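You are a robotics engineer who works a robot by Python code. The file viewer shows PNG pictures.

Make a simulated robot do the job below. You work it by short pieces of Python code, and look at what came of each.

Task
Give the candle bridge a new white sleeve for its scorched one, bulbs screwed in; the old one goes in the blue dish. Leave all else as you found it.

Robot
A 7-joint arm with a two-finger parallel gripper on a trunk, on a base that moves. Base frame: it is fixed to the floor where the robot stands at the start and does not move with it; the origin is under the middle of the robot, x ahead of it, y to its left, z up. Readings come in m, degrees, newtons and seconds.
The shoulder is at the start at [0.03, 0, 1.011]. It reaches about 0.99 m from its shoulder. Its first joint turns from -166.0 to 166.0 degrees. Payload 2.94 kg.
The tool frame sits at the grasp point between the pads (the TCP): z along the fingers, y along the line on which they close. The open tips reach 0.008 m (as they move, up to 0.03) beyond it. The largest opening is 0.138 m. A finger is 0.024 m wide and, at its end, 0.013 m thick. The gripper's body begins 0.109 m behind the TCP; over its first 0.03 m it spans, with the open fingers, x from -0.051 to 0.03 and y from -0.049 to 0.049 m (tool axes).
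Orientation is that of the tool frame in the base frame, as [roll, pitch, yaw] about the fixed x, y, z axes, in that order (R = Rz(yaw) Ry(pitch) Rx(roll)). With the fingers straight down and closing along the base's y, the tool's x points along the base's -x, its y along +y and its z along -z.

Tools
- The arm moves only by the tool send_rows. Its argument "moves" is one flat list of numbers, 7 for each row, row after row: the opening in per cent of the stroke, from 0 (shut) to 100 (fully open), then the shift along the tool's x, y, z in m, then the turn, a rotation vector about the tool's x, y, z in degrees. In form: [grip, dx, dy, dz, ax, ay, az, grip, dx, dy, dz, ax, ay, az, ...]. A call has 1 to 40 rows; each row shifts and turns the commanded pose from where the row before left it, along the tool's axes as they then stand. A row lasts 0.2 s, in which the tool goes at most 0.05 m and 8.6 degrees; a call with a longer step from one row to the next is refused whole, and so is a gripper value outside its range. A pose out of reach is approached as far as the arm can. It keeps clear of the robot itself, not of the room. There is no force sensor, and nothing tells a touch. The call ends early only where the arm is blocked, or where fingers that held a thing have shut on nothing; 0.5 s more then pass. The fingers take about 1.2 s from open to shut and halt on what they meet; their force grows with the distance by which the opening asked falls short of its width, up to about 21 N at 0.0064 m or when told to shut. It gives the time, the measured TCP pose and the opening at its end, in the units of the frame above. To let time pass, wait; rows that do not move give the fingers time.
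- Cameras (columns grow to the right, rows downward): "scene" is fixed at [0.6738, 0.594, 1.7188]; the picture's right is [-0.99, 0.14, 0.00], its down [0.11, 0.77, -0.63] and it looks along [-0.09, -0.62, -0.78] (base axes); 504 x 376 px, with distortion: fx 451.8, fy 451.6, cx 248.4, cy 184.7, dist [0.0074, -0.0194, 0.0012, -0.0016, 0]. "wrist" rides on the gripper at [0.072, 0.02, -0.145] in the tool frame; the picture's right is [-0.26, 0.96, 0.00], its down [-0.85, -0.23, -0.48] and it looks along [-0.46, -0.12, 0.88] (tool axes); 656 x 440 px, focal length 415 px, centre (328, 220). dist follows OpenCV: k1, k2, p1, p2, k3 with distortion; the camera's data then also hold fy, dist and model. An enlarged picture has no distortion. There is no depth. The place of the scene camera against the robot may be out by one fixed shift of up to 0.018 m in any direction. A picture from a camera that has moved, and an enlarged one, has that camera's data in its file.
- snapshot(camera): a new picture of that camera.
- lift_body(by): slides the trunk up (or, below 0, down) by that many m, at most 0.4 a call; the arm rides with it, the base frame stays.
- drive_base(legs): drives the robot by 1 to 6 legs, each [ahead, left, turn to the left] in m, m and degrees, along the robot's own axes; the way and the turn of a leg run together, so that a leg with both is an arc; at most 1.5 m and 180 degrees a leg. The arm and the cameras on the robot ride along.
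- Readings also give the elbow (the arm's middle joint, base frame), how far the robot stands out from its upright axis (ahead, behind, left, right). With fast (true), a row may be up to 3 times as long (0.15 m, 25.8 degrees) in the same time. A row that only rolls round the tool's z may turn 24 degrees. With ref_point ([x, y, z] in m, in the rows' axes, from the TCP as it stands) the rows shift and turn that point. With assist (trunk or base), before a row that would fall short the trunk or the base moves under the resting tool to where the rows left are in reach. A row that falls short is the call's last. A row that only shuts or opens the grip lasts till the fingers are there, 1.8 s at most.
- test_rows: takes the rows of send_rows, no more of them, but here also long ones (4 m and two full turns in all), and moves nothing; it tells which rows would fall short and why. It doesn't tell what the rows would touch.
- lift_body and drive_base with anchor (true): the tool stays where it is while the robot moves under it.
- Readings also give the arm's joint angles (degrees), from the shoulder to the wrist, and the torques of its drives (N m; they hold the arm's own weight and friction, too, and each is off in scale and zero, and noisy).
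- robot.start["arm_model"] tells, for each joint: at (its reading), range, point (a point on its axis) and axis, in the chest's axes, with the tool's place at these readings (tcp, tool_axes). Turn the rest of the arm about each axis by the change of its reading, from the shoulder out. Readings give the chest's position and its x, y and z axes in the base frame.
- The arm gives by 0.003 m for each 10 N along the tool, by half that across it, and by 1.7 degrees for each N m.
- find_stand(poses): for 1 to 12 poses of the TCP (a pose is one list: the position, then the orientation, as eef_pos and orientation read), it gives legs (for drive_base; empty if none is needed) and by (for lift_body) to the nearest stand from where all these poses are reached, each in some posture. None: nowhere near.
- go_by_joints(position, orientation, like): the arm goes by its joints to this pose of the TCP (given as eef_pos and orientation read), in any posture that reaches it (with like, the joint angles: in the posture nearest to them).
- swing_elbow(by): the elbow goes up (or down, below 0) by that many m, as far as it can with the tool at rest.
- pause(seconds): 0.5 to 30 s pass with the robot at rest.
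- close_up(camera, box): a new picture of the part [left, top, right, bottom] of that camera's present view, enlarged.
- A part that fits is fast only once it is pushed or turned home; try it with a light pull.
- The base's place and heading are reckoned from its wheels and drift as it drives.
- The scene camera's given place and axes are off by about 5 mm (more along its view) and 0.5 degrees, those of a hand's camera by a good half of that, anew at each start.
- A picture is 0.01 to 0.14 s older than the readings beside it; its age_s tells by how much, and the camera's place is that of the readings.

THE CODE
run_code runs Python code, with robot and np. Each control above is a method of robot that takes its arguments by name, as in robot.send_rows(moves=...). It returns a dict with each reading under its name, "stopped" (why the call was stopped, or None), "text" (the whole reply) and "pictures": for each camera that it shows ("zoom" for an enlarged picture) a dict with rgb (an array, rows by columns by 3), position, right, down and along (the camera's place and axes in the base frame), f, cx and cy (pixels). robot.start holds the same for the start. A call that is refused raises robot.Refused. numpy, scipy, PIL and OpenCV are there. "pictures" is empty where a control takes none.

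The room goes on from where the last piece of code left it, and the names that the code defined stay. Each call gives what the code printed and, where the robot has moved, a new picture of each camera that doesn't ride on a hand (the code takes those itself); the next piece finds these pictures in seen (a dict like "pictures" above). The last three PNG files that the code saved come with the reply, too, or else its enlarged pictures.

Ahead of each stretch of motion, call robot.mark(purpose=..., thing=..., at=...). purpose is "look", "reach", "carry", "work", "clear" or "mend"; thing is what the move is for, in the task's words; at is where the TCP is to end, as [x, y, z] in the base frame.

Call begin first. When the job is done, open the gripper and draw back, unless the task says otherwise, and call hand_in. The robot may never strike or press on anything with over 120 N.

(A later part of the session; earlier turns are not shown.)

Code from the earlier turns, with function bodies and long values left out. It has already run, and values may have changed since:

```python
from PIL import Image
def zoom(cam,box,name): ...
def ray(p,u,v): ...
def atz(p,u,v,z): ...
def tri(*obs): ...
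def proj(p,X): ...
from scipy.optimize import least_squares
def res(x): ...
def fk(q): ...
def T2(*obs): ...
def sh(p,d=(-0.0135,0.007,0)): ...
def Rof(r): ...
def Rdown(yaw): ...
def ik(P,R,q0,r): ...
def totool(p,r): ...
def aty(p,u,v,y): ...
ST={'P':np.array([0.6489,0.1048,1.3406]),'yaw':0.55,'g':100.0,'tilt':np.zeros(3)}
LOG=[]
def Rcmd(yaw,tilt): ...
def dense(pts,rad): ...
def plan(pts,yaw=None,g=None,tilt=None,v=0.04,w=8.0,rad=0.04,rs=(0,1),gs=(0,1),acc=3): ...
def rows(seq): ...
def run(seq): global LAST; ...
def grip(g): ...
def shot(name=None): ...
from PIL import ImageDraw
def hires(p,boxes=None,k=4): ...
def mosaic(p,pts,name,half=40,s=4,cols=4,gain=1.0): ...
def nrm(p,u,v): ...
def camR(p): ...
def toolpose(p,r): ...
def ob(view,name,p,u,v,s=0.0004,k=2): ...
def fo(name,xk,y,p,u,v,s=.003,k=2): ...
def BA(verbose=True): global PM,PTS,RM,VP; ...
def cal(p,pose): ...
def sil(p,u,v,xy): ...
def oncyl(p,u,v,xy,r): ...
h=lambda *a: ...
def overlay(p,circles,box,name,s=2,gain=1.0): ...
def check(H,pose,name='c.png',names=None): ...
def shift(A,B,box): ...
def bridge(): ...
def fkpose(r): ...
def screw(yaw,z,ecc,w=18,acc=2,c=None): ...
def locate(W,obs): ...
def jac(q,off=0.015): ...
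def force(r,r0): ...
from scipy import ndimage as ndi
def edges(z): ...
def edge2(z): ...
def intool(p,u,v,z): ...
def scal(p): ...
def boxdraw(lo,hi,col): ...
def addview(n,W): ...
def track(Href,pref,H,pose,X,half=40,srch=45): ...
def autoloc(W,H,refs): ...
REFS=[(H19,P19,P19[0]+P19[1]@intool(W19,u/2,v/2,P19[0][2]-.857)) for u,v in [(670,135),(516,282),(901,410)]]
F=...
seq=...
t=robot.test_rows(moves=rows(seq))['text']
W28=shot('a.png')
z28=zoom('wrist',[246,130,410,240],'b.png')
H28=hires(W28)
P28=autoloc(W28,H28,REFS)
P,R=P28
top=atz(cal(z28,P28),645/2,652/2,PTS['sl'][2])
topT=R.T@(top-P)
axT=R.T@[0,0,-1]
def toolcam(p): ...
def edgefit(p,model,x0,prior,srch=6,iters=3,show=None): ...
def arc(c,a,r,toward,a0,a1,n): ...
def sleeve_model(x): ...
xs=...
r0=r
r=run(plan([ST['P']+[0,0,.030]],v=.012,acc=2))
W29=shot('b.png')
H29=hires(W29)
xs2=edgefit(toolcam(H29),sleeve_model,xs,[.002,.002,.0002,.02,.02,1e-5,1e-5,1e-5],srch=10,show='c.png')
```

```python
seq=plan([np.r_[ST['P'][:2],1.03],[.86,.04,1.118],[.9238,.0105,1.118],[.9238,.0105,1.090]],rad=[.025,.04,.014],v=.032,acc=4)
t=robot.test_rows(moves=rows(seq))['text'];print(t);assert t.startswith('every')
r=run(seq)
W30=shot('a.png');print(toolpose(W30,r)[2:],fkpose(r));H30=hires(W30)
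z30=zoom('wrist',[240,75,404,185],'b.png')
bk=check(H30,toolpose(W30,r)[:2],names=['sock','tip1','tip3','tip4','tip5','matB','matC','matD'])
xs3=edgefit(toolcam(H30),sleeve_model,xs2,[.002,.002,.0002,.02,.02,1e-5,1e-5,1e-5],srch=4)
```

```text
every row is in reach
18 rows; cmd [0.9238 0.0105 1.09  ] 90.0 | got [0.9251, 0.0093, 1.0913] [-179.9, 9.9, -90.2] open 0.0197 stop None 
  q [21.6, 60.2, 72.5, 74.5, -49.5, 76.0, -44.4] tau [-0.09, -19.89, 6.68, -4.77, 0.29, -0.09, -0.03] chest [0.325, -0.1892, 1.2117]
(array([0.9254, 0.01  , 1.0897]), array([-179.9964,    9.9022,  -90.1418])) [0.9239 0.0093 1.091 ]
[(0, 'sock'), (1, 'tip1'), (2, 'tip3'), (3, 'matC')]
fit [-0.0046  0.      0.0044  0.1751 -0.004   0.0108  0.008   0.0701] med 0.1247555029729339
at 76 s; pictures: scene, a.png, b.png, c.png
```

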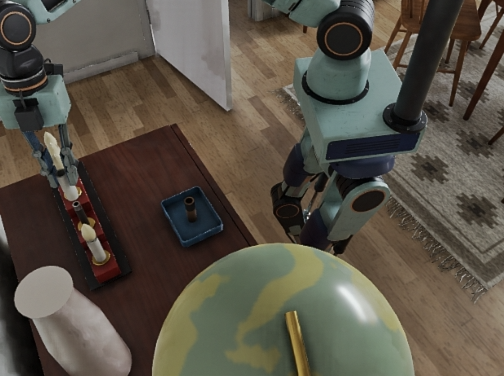

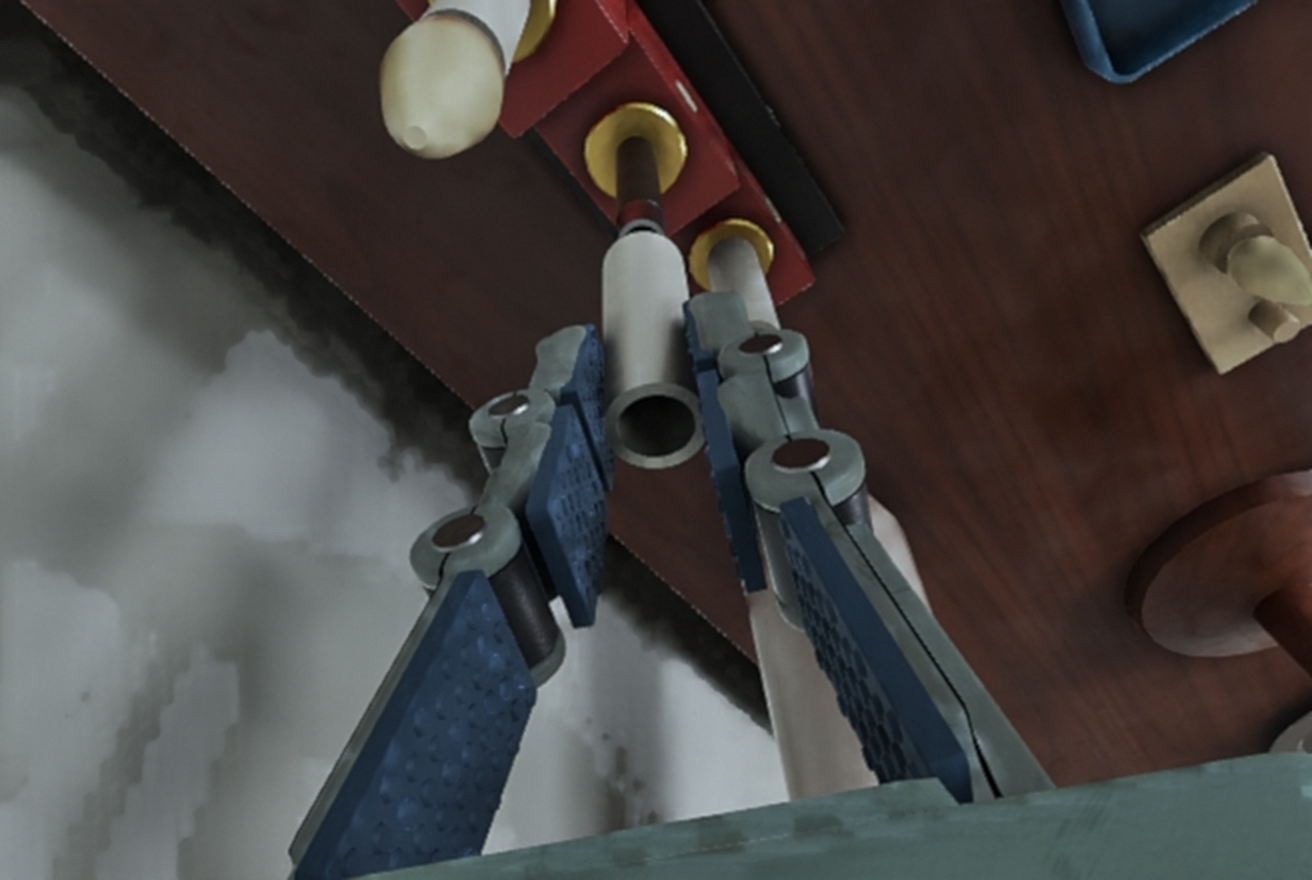

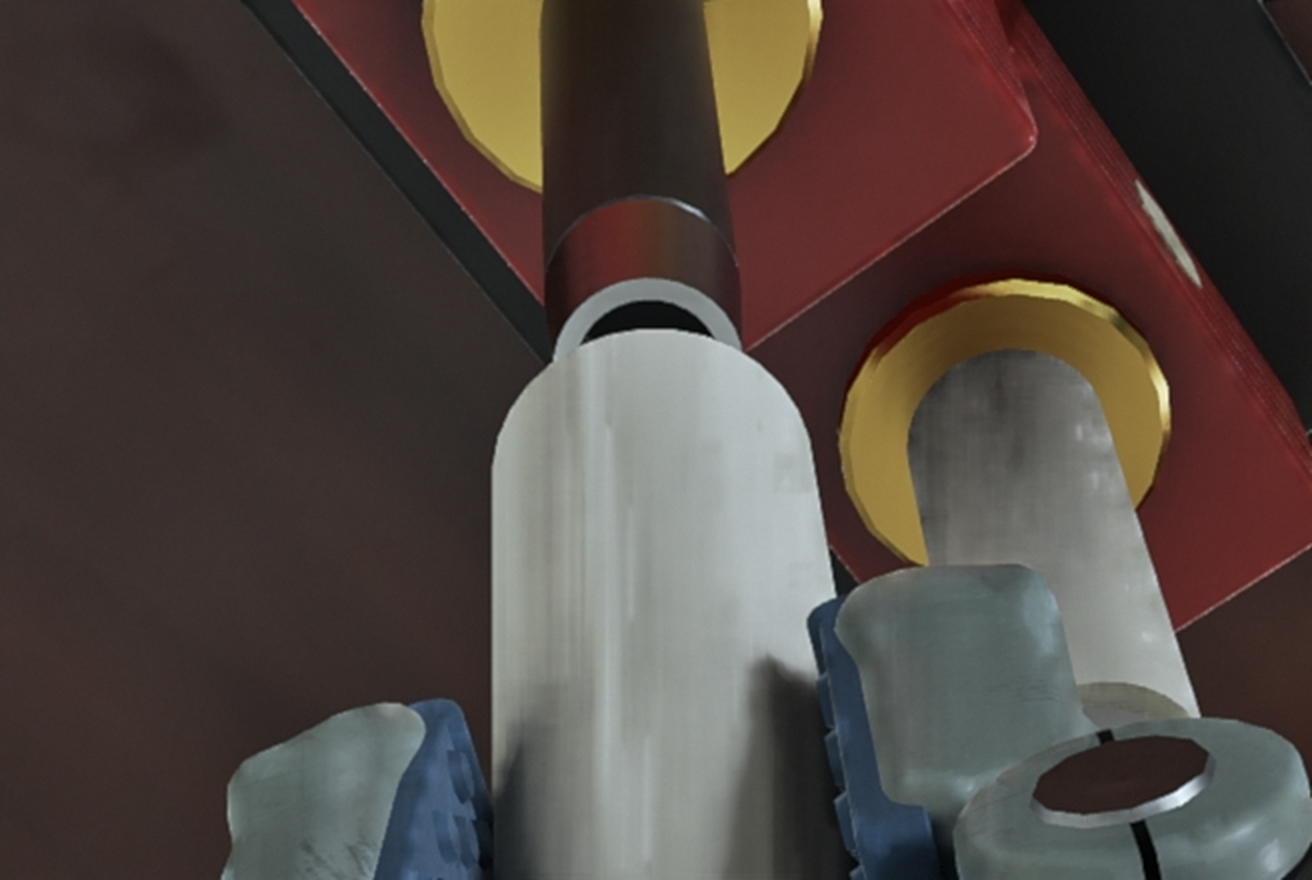

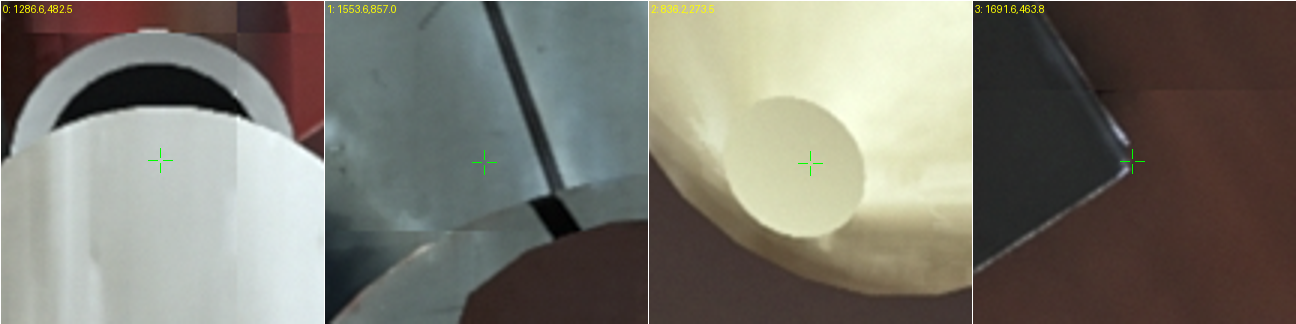

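```python
Zup=np.array([0,0,1.])
def circ_model(cam,specs,z):
    def m(x):
        A=[arc(np.r_[x[:2],z+dz],Zup,r,np.array(cam['position']),a0,a1,n) for r,dz,a0,a1,n in specs]
        return np.vstack([k[0] for k in A]),np.vstack([k[1] for k in A])
    return m
pose=toolpose(W30,W30['r'])[:2];p=cal(z30,pose)
x=edgefit(p,circ_model(p,[(.007,0,-65,65,25),(.00525,0,-50,50,20)],PTS['sock'][2]),PTS['sock'][:2],[.003,.003],srch=4.5,show='a.png')
uv=proj(p,np.r_[x,PTS['sock'][2]])
P30=locate(W30,[('sock',z30,*uv,.0003),('tip3',H30,*bk(2,794,166),.0005),('matC',H30,*bk(3,1132,160),.002)])
def bottom(xs):
    a=np.array([xs[3],xs[4],1.]);a/=np.linalg.norm(a);return xs[:3]+xs[7]*a,a
Bt,At=bottom(xs3);P,R=P30;print('offset',PTS['sock']-(P+R@Bt),'axis',R@At)
pH=cal(H30,P30)
REFB=[(H30,P30,atz(pH,*bk(2,794,166),PTS['tip3'][2])),(H30,P30,atz(cal(z30,P30),1036/2,143/2,.921)),(H30,P30,atz(cal(W30,P30),514/2,137/2,.951)),(H30,P30,atz(cal(W30,P30),813/2,285/2,.891)),(H30,P30,atz(cal(W30,P30),636/2,140/2,.924))]
print([k[2] for k in REFB])
```

```text
fit [0.9257 0.0166] med 0.258174384351437
locate [0.9249 0.0097 1.09  ] d [ 0.0001  0.0002 -0.0006 -0.0008 -0.0001  0.0002] res [-0.1 -0.8  0.2  0.7 -0.2  0.6]
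offset [ 0.0001  0.0014 -0.0205] axis [ 0.0049 -0.0014 -1.    ]
[array([ 0.9507, -0.0484,  1.0738]), array([0.8915, 0.0385, 0.921 ]), array([ 0.9592, -0.0092,  0.951 ]), array([0.8671, 0.1045, 0.891 ]), array([0.9236, 0.011 , 0.924 ])]
at 76 s; pictures: a.png
```

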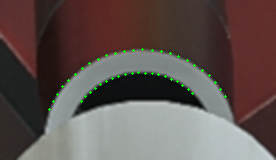

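```python
xy=ST['P'][:2]+[-.0001,.0010]
r=run(plan([np.r_[xy,1.084],np.r_[xy,1.0725]],v=.007,acc=2,rad=.002))
W31=shot();H31=hires(W31);P31=autoloc(W31,H31,REFB);P,R=P31;print('offset',PTS['sock']-(P+R@Bt),'axis',R@At)
z31=zoom('wrist',[240,75,404,185],'b.png');zs31=zoom('scene',[30,160,114,223],'a.png')
```

```text
5 rows; cmd [0.9237 0.0115 1.0725] 90.0 | got [0.9235, 0.012, 1.0732] [180.0, 9.9, -90.2] open 0.0197 stop None 
  q [21.4, 61.1, 71.3, 75.7, -50.1, 74.0, -43.9] tau [0.11, -20.37, 6.44, -4.28, 0.19, -0.28, 0.05] chest [0.3251, -0.189, 1.2117]
scores [0.81, 0.93, 0.91, 0.98, 0.89]
locate [0.9243 0.0122 1.0722] d [ 0.0005  0.0003 -0.0004 -0.0002 -0.0006  0.0001] res [ 0.2 -0.  -0.8  0.2 -0.3  0.4  0.3 -0.4  0.2 -0.3]
offset [ 0.0007 -0.0011 -0.0026] axis [ 0.004  -0.0012 -1.    ]
at 77 s; pictures: scene, b.png, a.png
```

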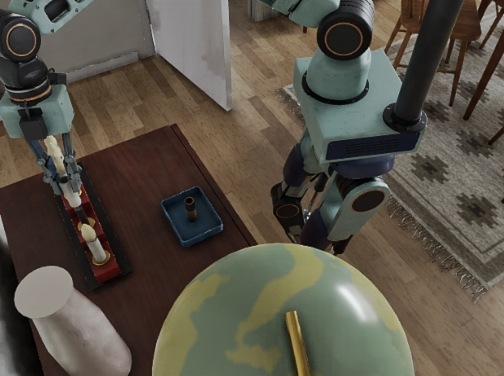

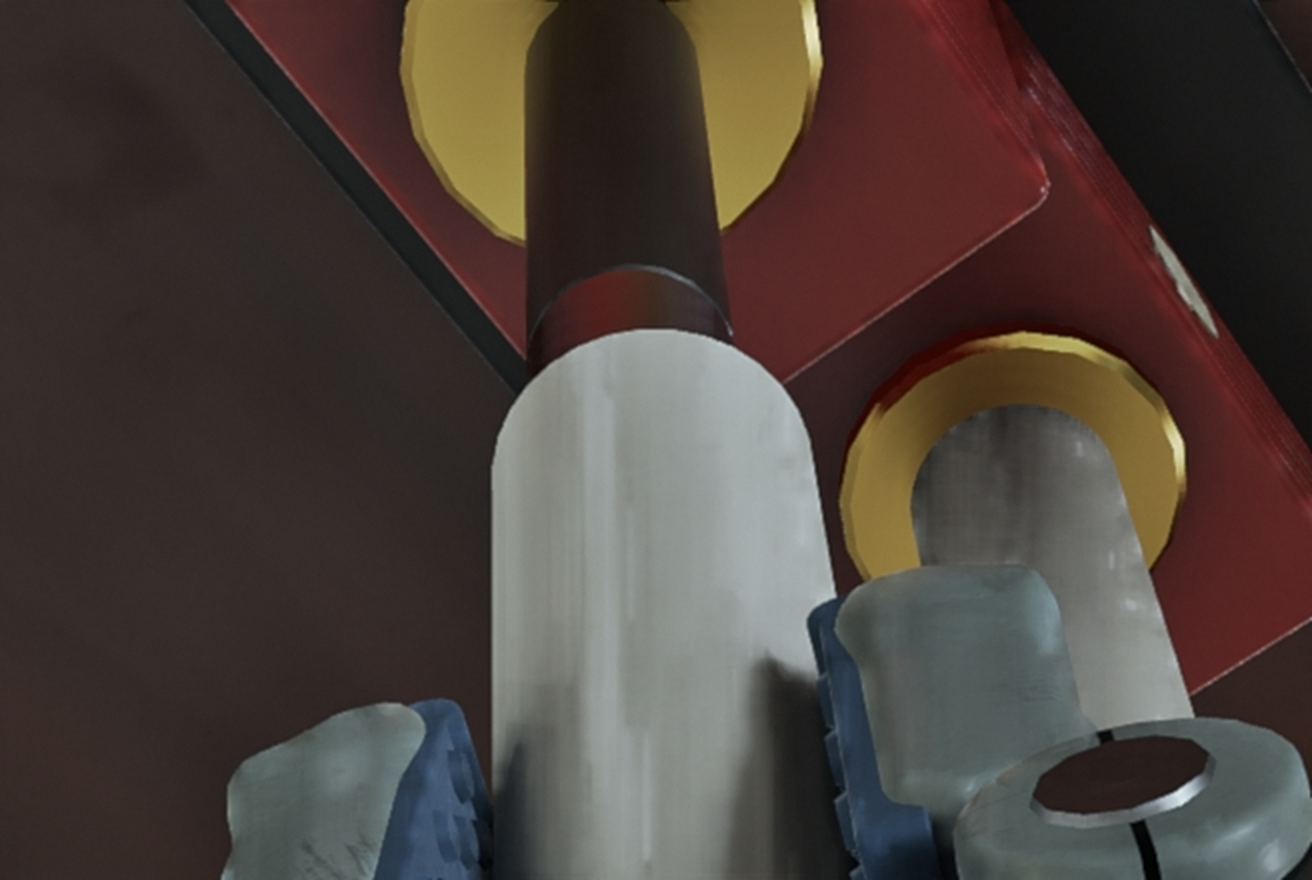

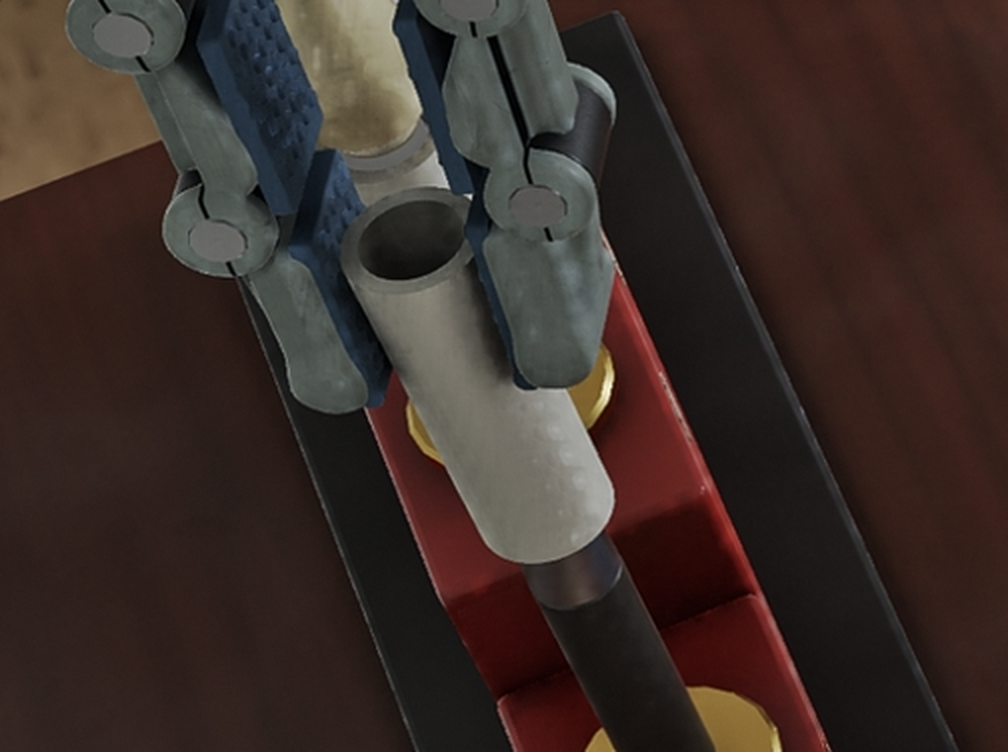

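```python
r=run([dict(ST,P=ST['P']+[.0004,-.0007,-.0012])]);r0=r
W32=shot();H32=hires(W32);P32=autoloc(W32,H32,REFB);P,R=P32;print('offset',PTS['sock']-(P+R@Bt),'axis',R@At)
z32=zoom('wrist',[240,75,404,185],'b.png')
```

```text
1 rows; cmd [0.9241 0.0108 1.0713] 90.0 | got [0.9238, 0.0117, 1.0733] [180.0, 9.9, -90.2] open 0.0197 stop None 
  q [21.3, 61.2, 71.2, 75.5, -50.1, 74.0, -44.0] tau [-0.35, -19.96, 6.44, -4.41, 0.19, -0.25, 0.02] chest [0.3252, -0.1891, 1.2117]
scores [0.84, 0.94, 0.92, 0.98, 0.9]
locate [0.9252 0.0118 1.0713] d [ 0.0005 -0.0001 -0.0006 -0.0006 -0.0007 -0.0001] res [ 0.2  0.  -0.6  0.3 -0.2  0.5 -0.2 -0.3  0.2 -0.8]
offset [-0.0001 -0.0007 -0.0018] axis [ 0.0041 -0.0015 -1.    ]
at 78 s; pictures: scene, b.png
```

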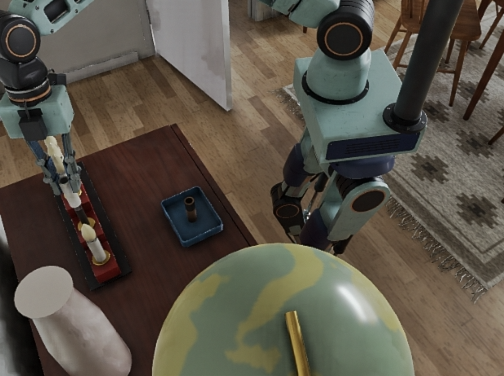

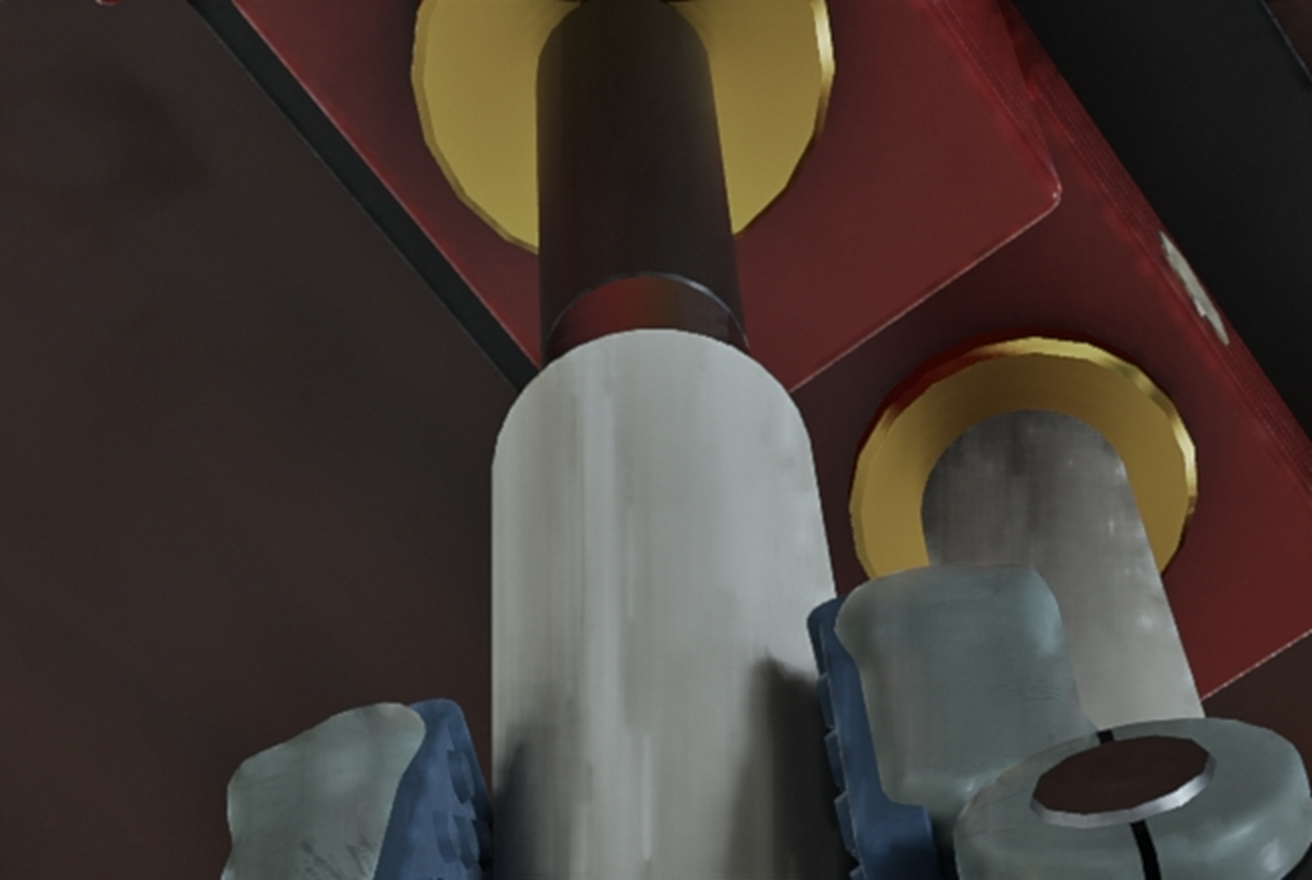

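```python
P0=ST['P'].copy()
r=run([dict(ST,P=P0+[-.0001,-.0005,-.0008]),dict(ST,P=P0+[-.0001,-.0006,-.002]),dict(ST,P=P0+[-.0001,-.0006,-.0042])]);print(force(r,r0))
W33=shot();H33=hires(W33);P33=autoloc(W33,H33,REFB);P,R=P33
xs4=edgefit(toolcam(H33),sleeve_model,xs3,[.002,.002,.0005,.02,.02,1e-5,1e-5,1e-5],srch=6);Bt,At=bottom(xs4);print('offset',PTS['sock']-(P+R@Bt),'axis',R@At)
z33=zoom('wrist',[240,75,404,185],'b.png')
```

```text
3 rows; cmd [0.924  0.0102 1.0671] 90.0 | got [0.9249, 0.0119, 1.07] [180.0, 9.9, -90.2] open 0.0197 stop None 
  q [21.4, 61.3, 71.0, 75.9, -50.2, 73.6, -43.9] tau [-0.51, -19.87, 6.37, -4.42, 0.13, -0.22, 0.06] chest [0.3251, -0.189, 1.2117]
(array([-0.1,  0.1,  0.2]), array([-0.23,  0.01,  0.05, -0.02, -0.02,  0.01,  0.04]))
scores [0.87, 0.92, 0.92, 0.98, 0.92]
locate [0.9244 0.0116 1.0686] d [ 0.     -0.0003 -0.0009 -0.0008 -0.0005  0.    ] res [ 0.2  0.1 -0.9  0.5  0.1 -0.   0.3 -0.6 -0.1 -0.5]
fit [-0.0046  0.      0.0045  0.175  -0.004   0.0108  0.008   0.0701] med 0.12471004835239992
offset [ 0.0006 -0.0005  0.001 ] axis [ 0.005  -0.0007 -1.    ]
at 79 s; pictures: scene, b.png
```

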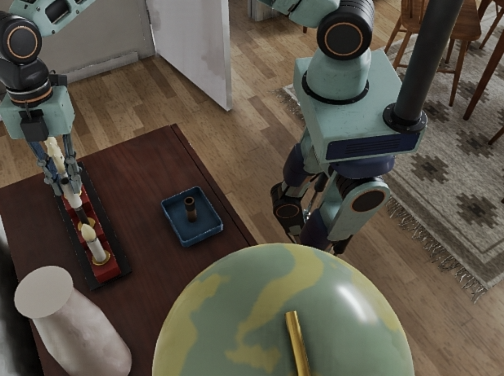

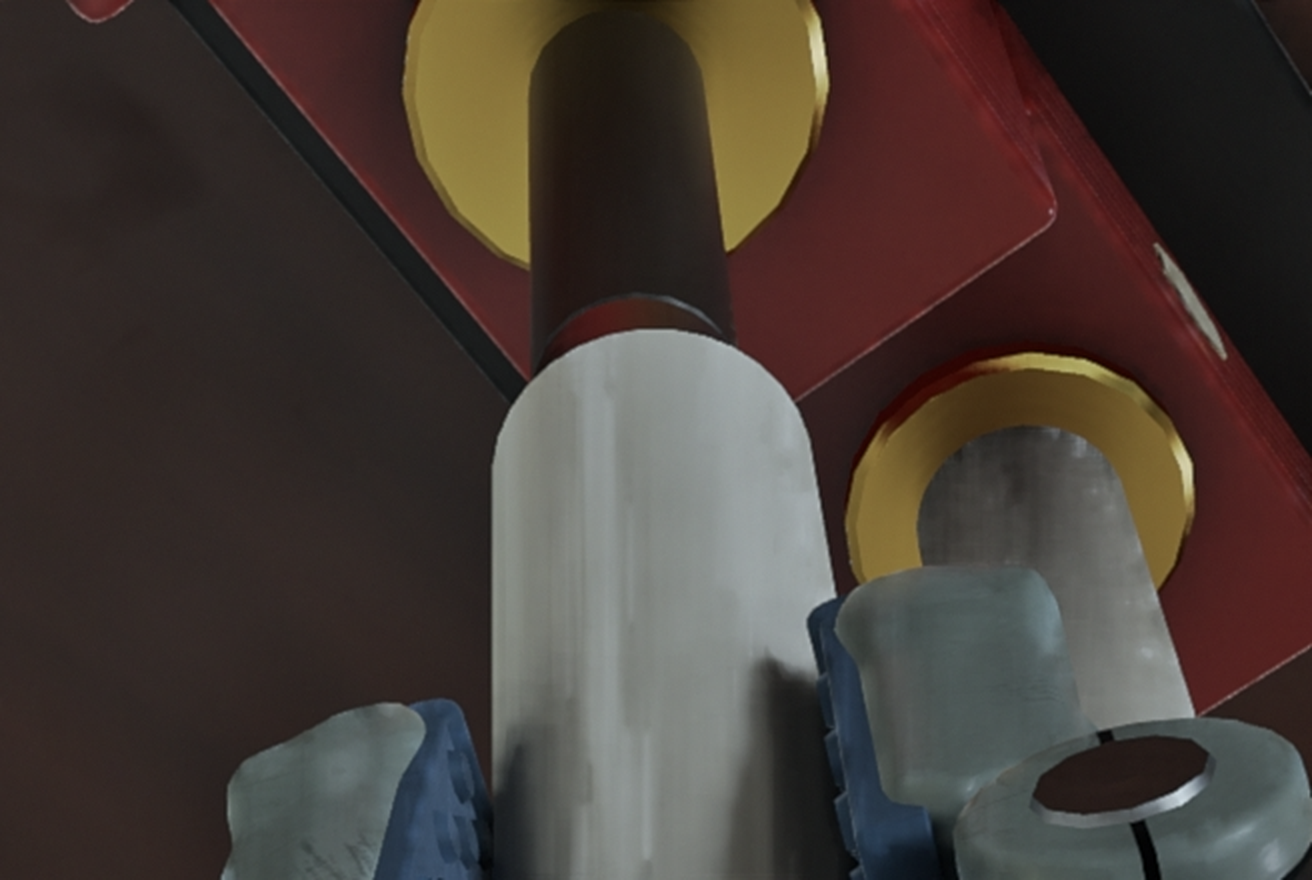

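```python
xy=ST['P'][:2]+[.0002,-.0002]
r=run(plan([np.r_[xy,1.062]],v=.004,acc=1));F=force(r,r0)[0];print(F);assert F[2]<2.5
r=run(plan([np.r_[xy,.9985]],v=.011,acc=2));r1=r;print(force(r,LOG[[i for i,(s,_) in enumerate(LOG) if abs(s['P'][2]-.995)<1e-5][0]][1]))
W34=shot('a.png');H34=hires(W34);print(toolpose(W34,r)[2:],fkpose(r))
z34=zoom('wrist',[230,105,426,237],'b.png');zs34=zoom('scene',[40,170,150,290],'c.png')
```

```text
3 rows; cmd [0.9242 0.01   1.062 ] 90.0 | got [0.9242, 0.0119, 1.0644] [180.0, 10.0, -90.2] open 0.0197 stop None 
  q [21.7, 61.5, 70.8, 76.6, -50.4, 72.8, -43.8] tau [-0.6, -19.7, 6.32, -4.66, 0.19, 0.02, 0.06] chest [0.3251, -0.1891, 1.2117]
[ 0.6  0.6 -0.2]
8 rows; cmd [0.9242 0.01   0.9985] 90.0 | got [0.9247, 0.0129, 1.0009] [-179.8, 10.2, -90.3] open 0.0197 stop None 
  q [21.3, 65.8, 67.5, 79.3, -54.1, 66.8, -42.4] tau [0.25, -18.85, 5.64, -2.98, 0.27, 0.78, 0.0] chest [0.3253, -0.1889, 1.2109]
(array([2.4, 0.8, 1.4]), array([ 1.08,  0.65,  0.67,  0.59, -0.03, -0.03,  0.04]))
(array([0.9263, 0.0123, 0.9993]), array([-179.6783,    9.9999,  -90.1121])) [0.9238 0.0113 1.0011]
at 82 s; pictures: scene, a.png, b.png, c.png
```

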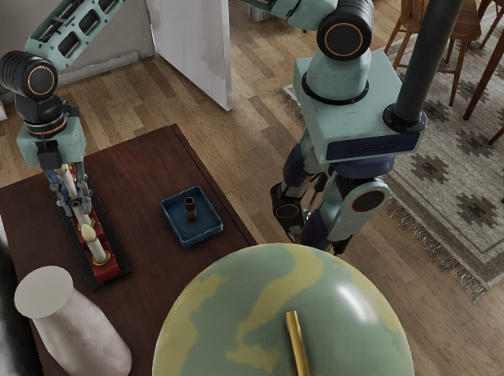

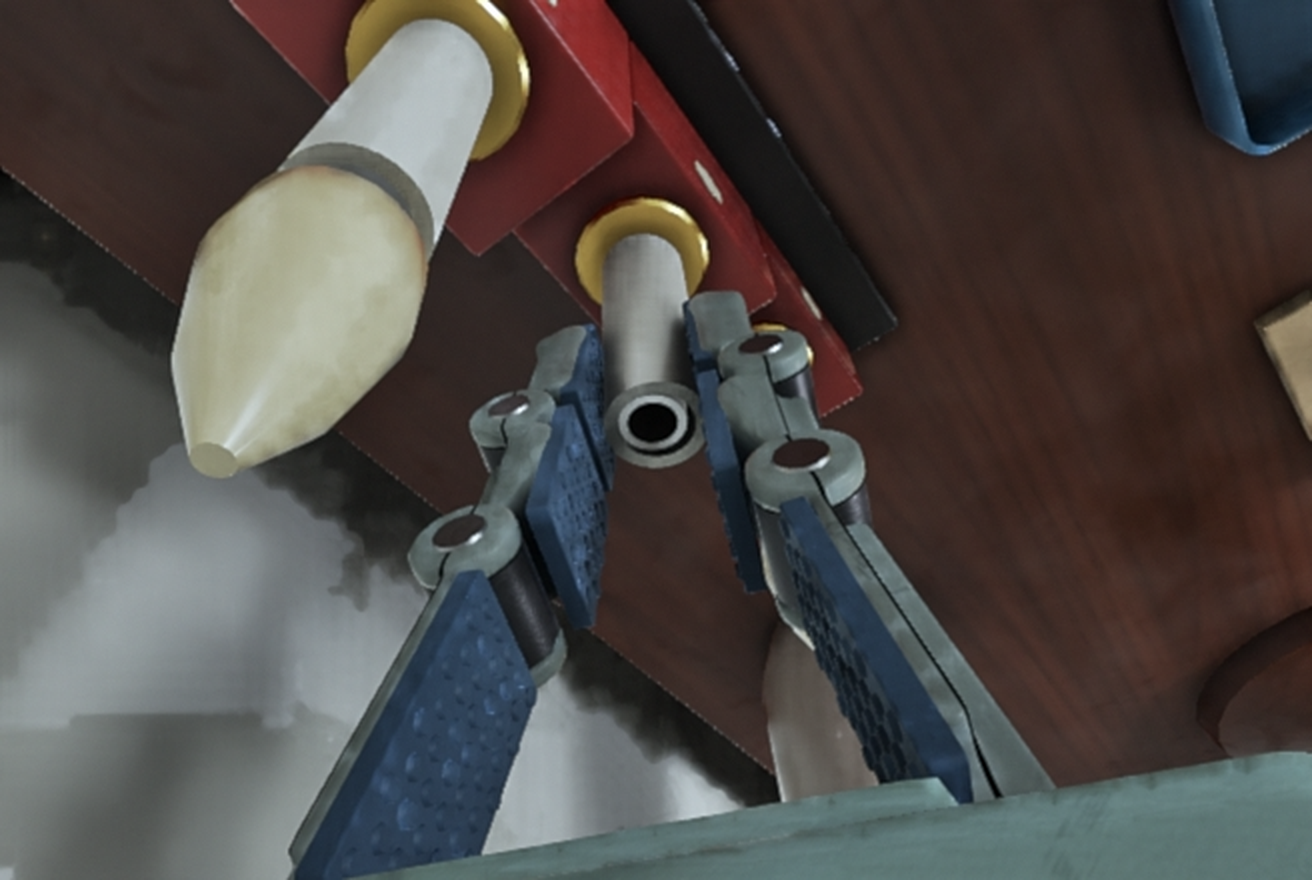

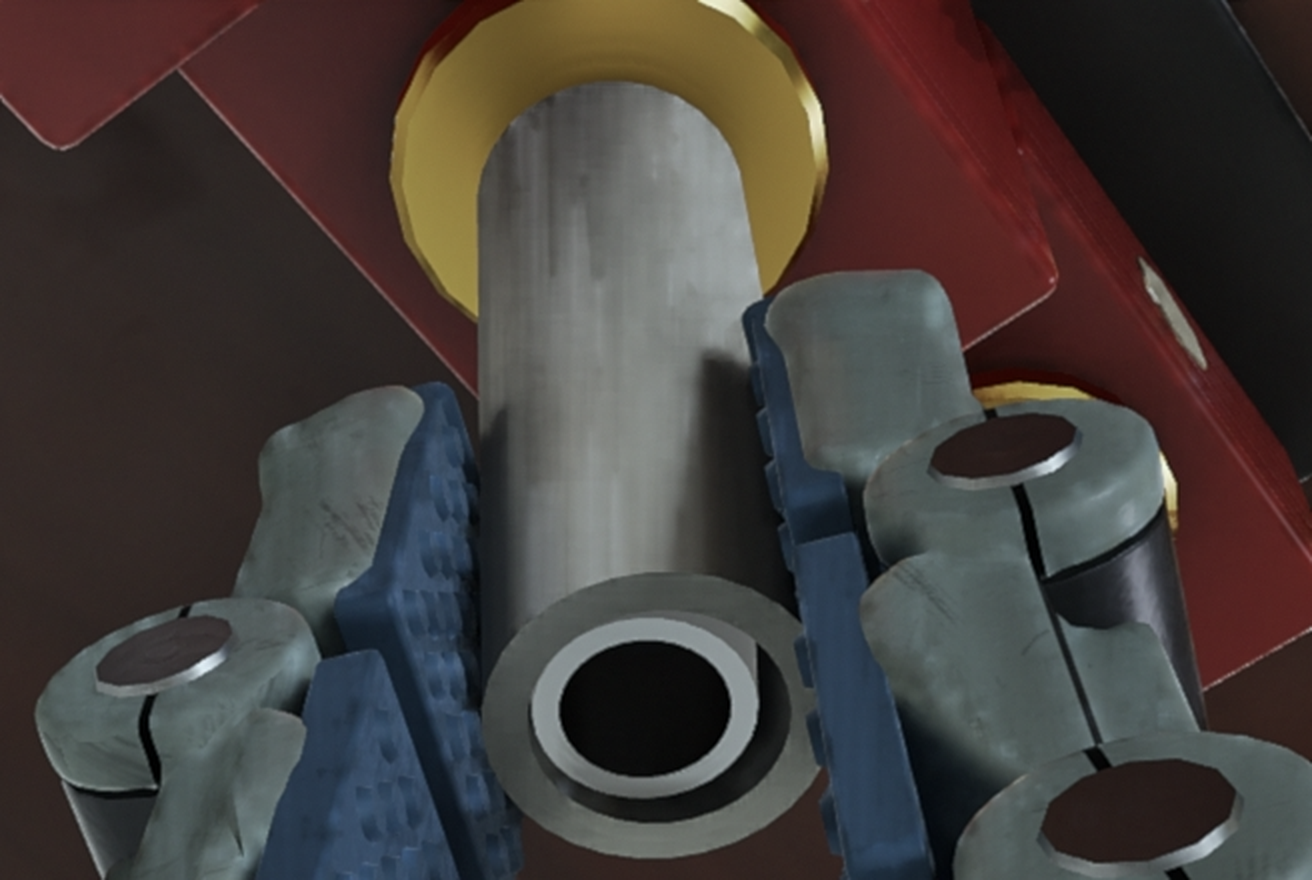

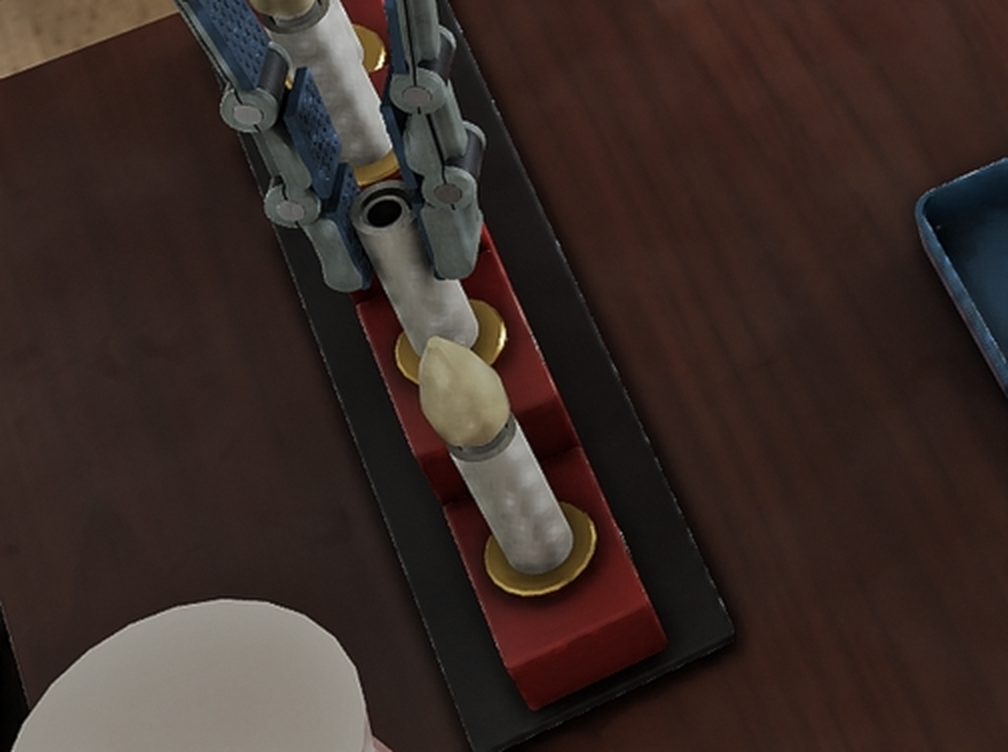

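```python
robot.mark(purpose='work',thing='new white sleeve (press home)',at=[0.9253,0.0112,0.9977])
P0=ST['P'].copy()
r=run([dict(ST,P=P0+[.0009,0,-.001]),dict(ST,P=P0+[.0011,0,-.0033])]);F=force(r,r1)[0];print(F)
if F[2]<2: r=run([dict(ST,P=ST['P']+[0,0,-.0012])]);F=force(r,r1)[0];print(F)
robot.mark(purpose='clear',thing='new white sleeve',at=[0.9253,0.0112,1.06])
r=grip(26)
W35=shot();H35=hires(W35);print(toolpose(W35,r)[2:],fkpose(r))
z35=zoom('wrist',[230,105,426,237],'b.png');zs35=zoom('scene',[50,185,134,248],'c.png');bridge()
```

```text
2 rows; cmd [0.9253 0.01   0.9952] 90.0 | got [0.9248, 0.0115, 0.9966] [179.9, 9.9, -90.3] open 0.0197 stop None 
  q [20.9, 66.2, 67.1, 78.7, -54.1, 67.0, -42.8] tau [-0.04, -20.25, 6.45, -4.73, 0.04, -0.02, 0.02] chest [0.325, -0.189, 1.2108]
[-2.7 -1.  -1.9]
1 rows; cmd [0.9253 0.01   0.994 ] 90.0 | got [0.9248, 0.0114, 0.9965] [180.0, 10.0, -90.3] open 0.0197 stop None 
  q [21.0, 66.2, 67.1, 78.8, -54.1, 66.9, -42.8] tau [0.9, -19.51, 5.39, -3.37, -0.15, 0.26, 0.06] chest [0.3249, -0.189, 1.2109]
[-2.3 -0.2  0.6]
1 rows; cmd [0.9253 0.01   0.994 ] 90.0 | got [0.926, 0.0103, 0.9955] [180.0, 10.0, -90.3] open 0.0359 stop None 
  q [21.1, 66.3, 67.1, 78.8, -54.2, 66.7, -42.9] tau [-0.47, -20.83, 6.62, -3.99, 0.19, -0.21, 0.05] chest [0.3251, -0.1891, 1.2108]
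(array([0.9255, 0.0114, 0.9947]), array([-179.9736,   10.0005,  -90.1502])) [0.9256 0.0097 0.9963]
bulb1 (array([0.0073, 0.2174], dtype=float32), 0.98); ring1 (array([-0.395 ,  0.0411], dtype=float32), 0.947); corner (array([-0.0687,  0.7417], dtype=float32), 0.929); vase (array([0.0641, 0.0765], dtype=float32), 1.0); dish (array([-0.8361,  0.3489], dtype=float32), 0.858); (px, 0.65 mm each)
at 84 s; pictures: scene, b.png, c.png
```

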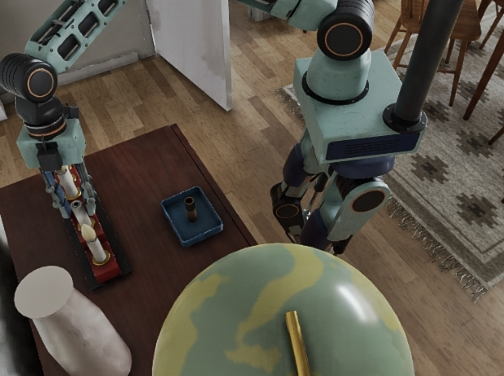

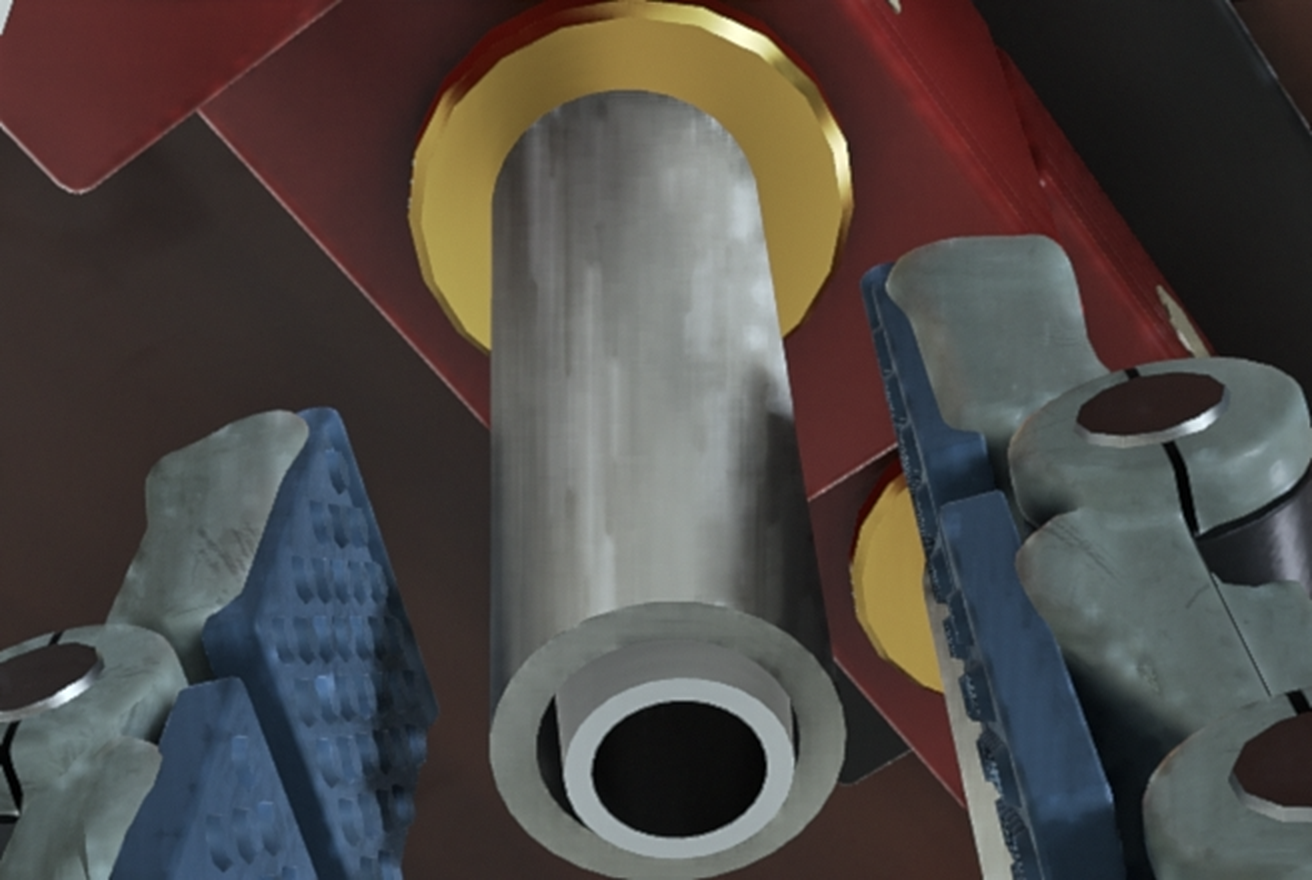

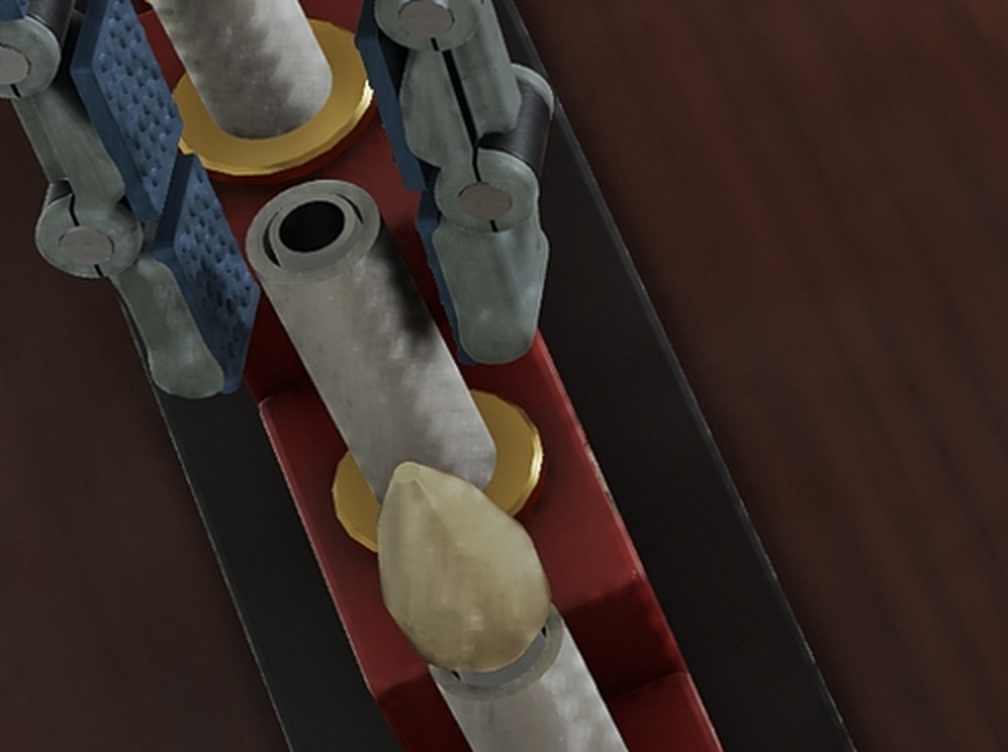

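```python
robot.mark(purpose='reach',thing='bulb (in the wooden stand)',at=[0.6638,0.1565,0.9035])
seq=plan([np.r_[ST['P'][:2],1.08],[.87,.04,1.078],[.6631,.1545,1.0],[.6631,.1545,.9025]],tilt=[0,0,0],rad=[.025,.04,.03],rs=(.2,.7),v=.035,acc=4)
t=robot.test_rows(moves=rows(seq))['text'];print(t);assert t.startswith('every')
r=run(seq)
W36=shot('a.png');print(toolpose(W36,r)[2:],fkpose(r))
z36=zoom('wrist',[246,130,410,240],'b.png')
H36=hires(W36);P36=autoloc(W36,H36,REFS);zoom('scene',[40,170,150,290],'c.png')
```

```text
every row is in reach
18 rows; cmd [0.6631 0.1545 0.9025] 90.0 | got [0.6651, 0.1561, 0.9029] [-179.9, 0.0, -90.2] open 0.0359 stop None 
  q [-5.2, 58.6, 56.2, 109.9, -65.3, 51.4, 7.3] tau [-0.2, -17.2, 5.67, -2.8, -0.04, -0.03, 0.07] chest [0.3251, -0.1891, 1.2117]
(array([0.6654, 0.1572, 0.9017]), array([-179.9226,   -0.0371,  -90.2012])) [0.6644 0.1555 0.9039]
scores [0.94, 0.92, 0.81]
locate [0.6649 0.1559 0.9035] d [-0.0001 -0.0004  0.0007  0.0001  0.0002 -0.0002] res [-0.1 -0.1 -0.2 -0.3  0.3  0.5]
at 87 s; pictures: scene, a.png, b.png, c.png
```

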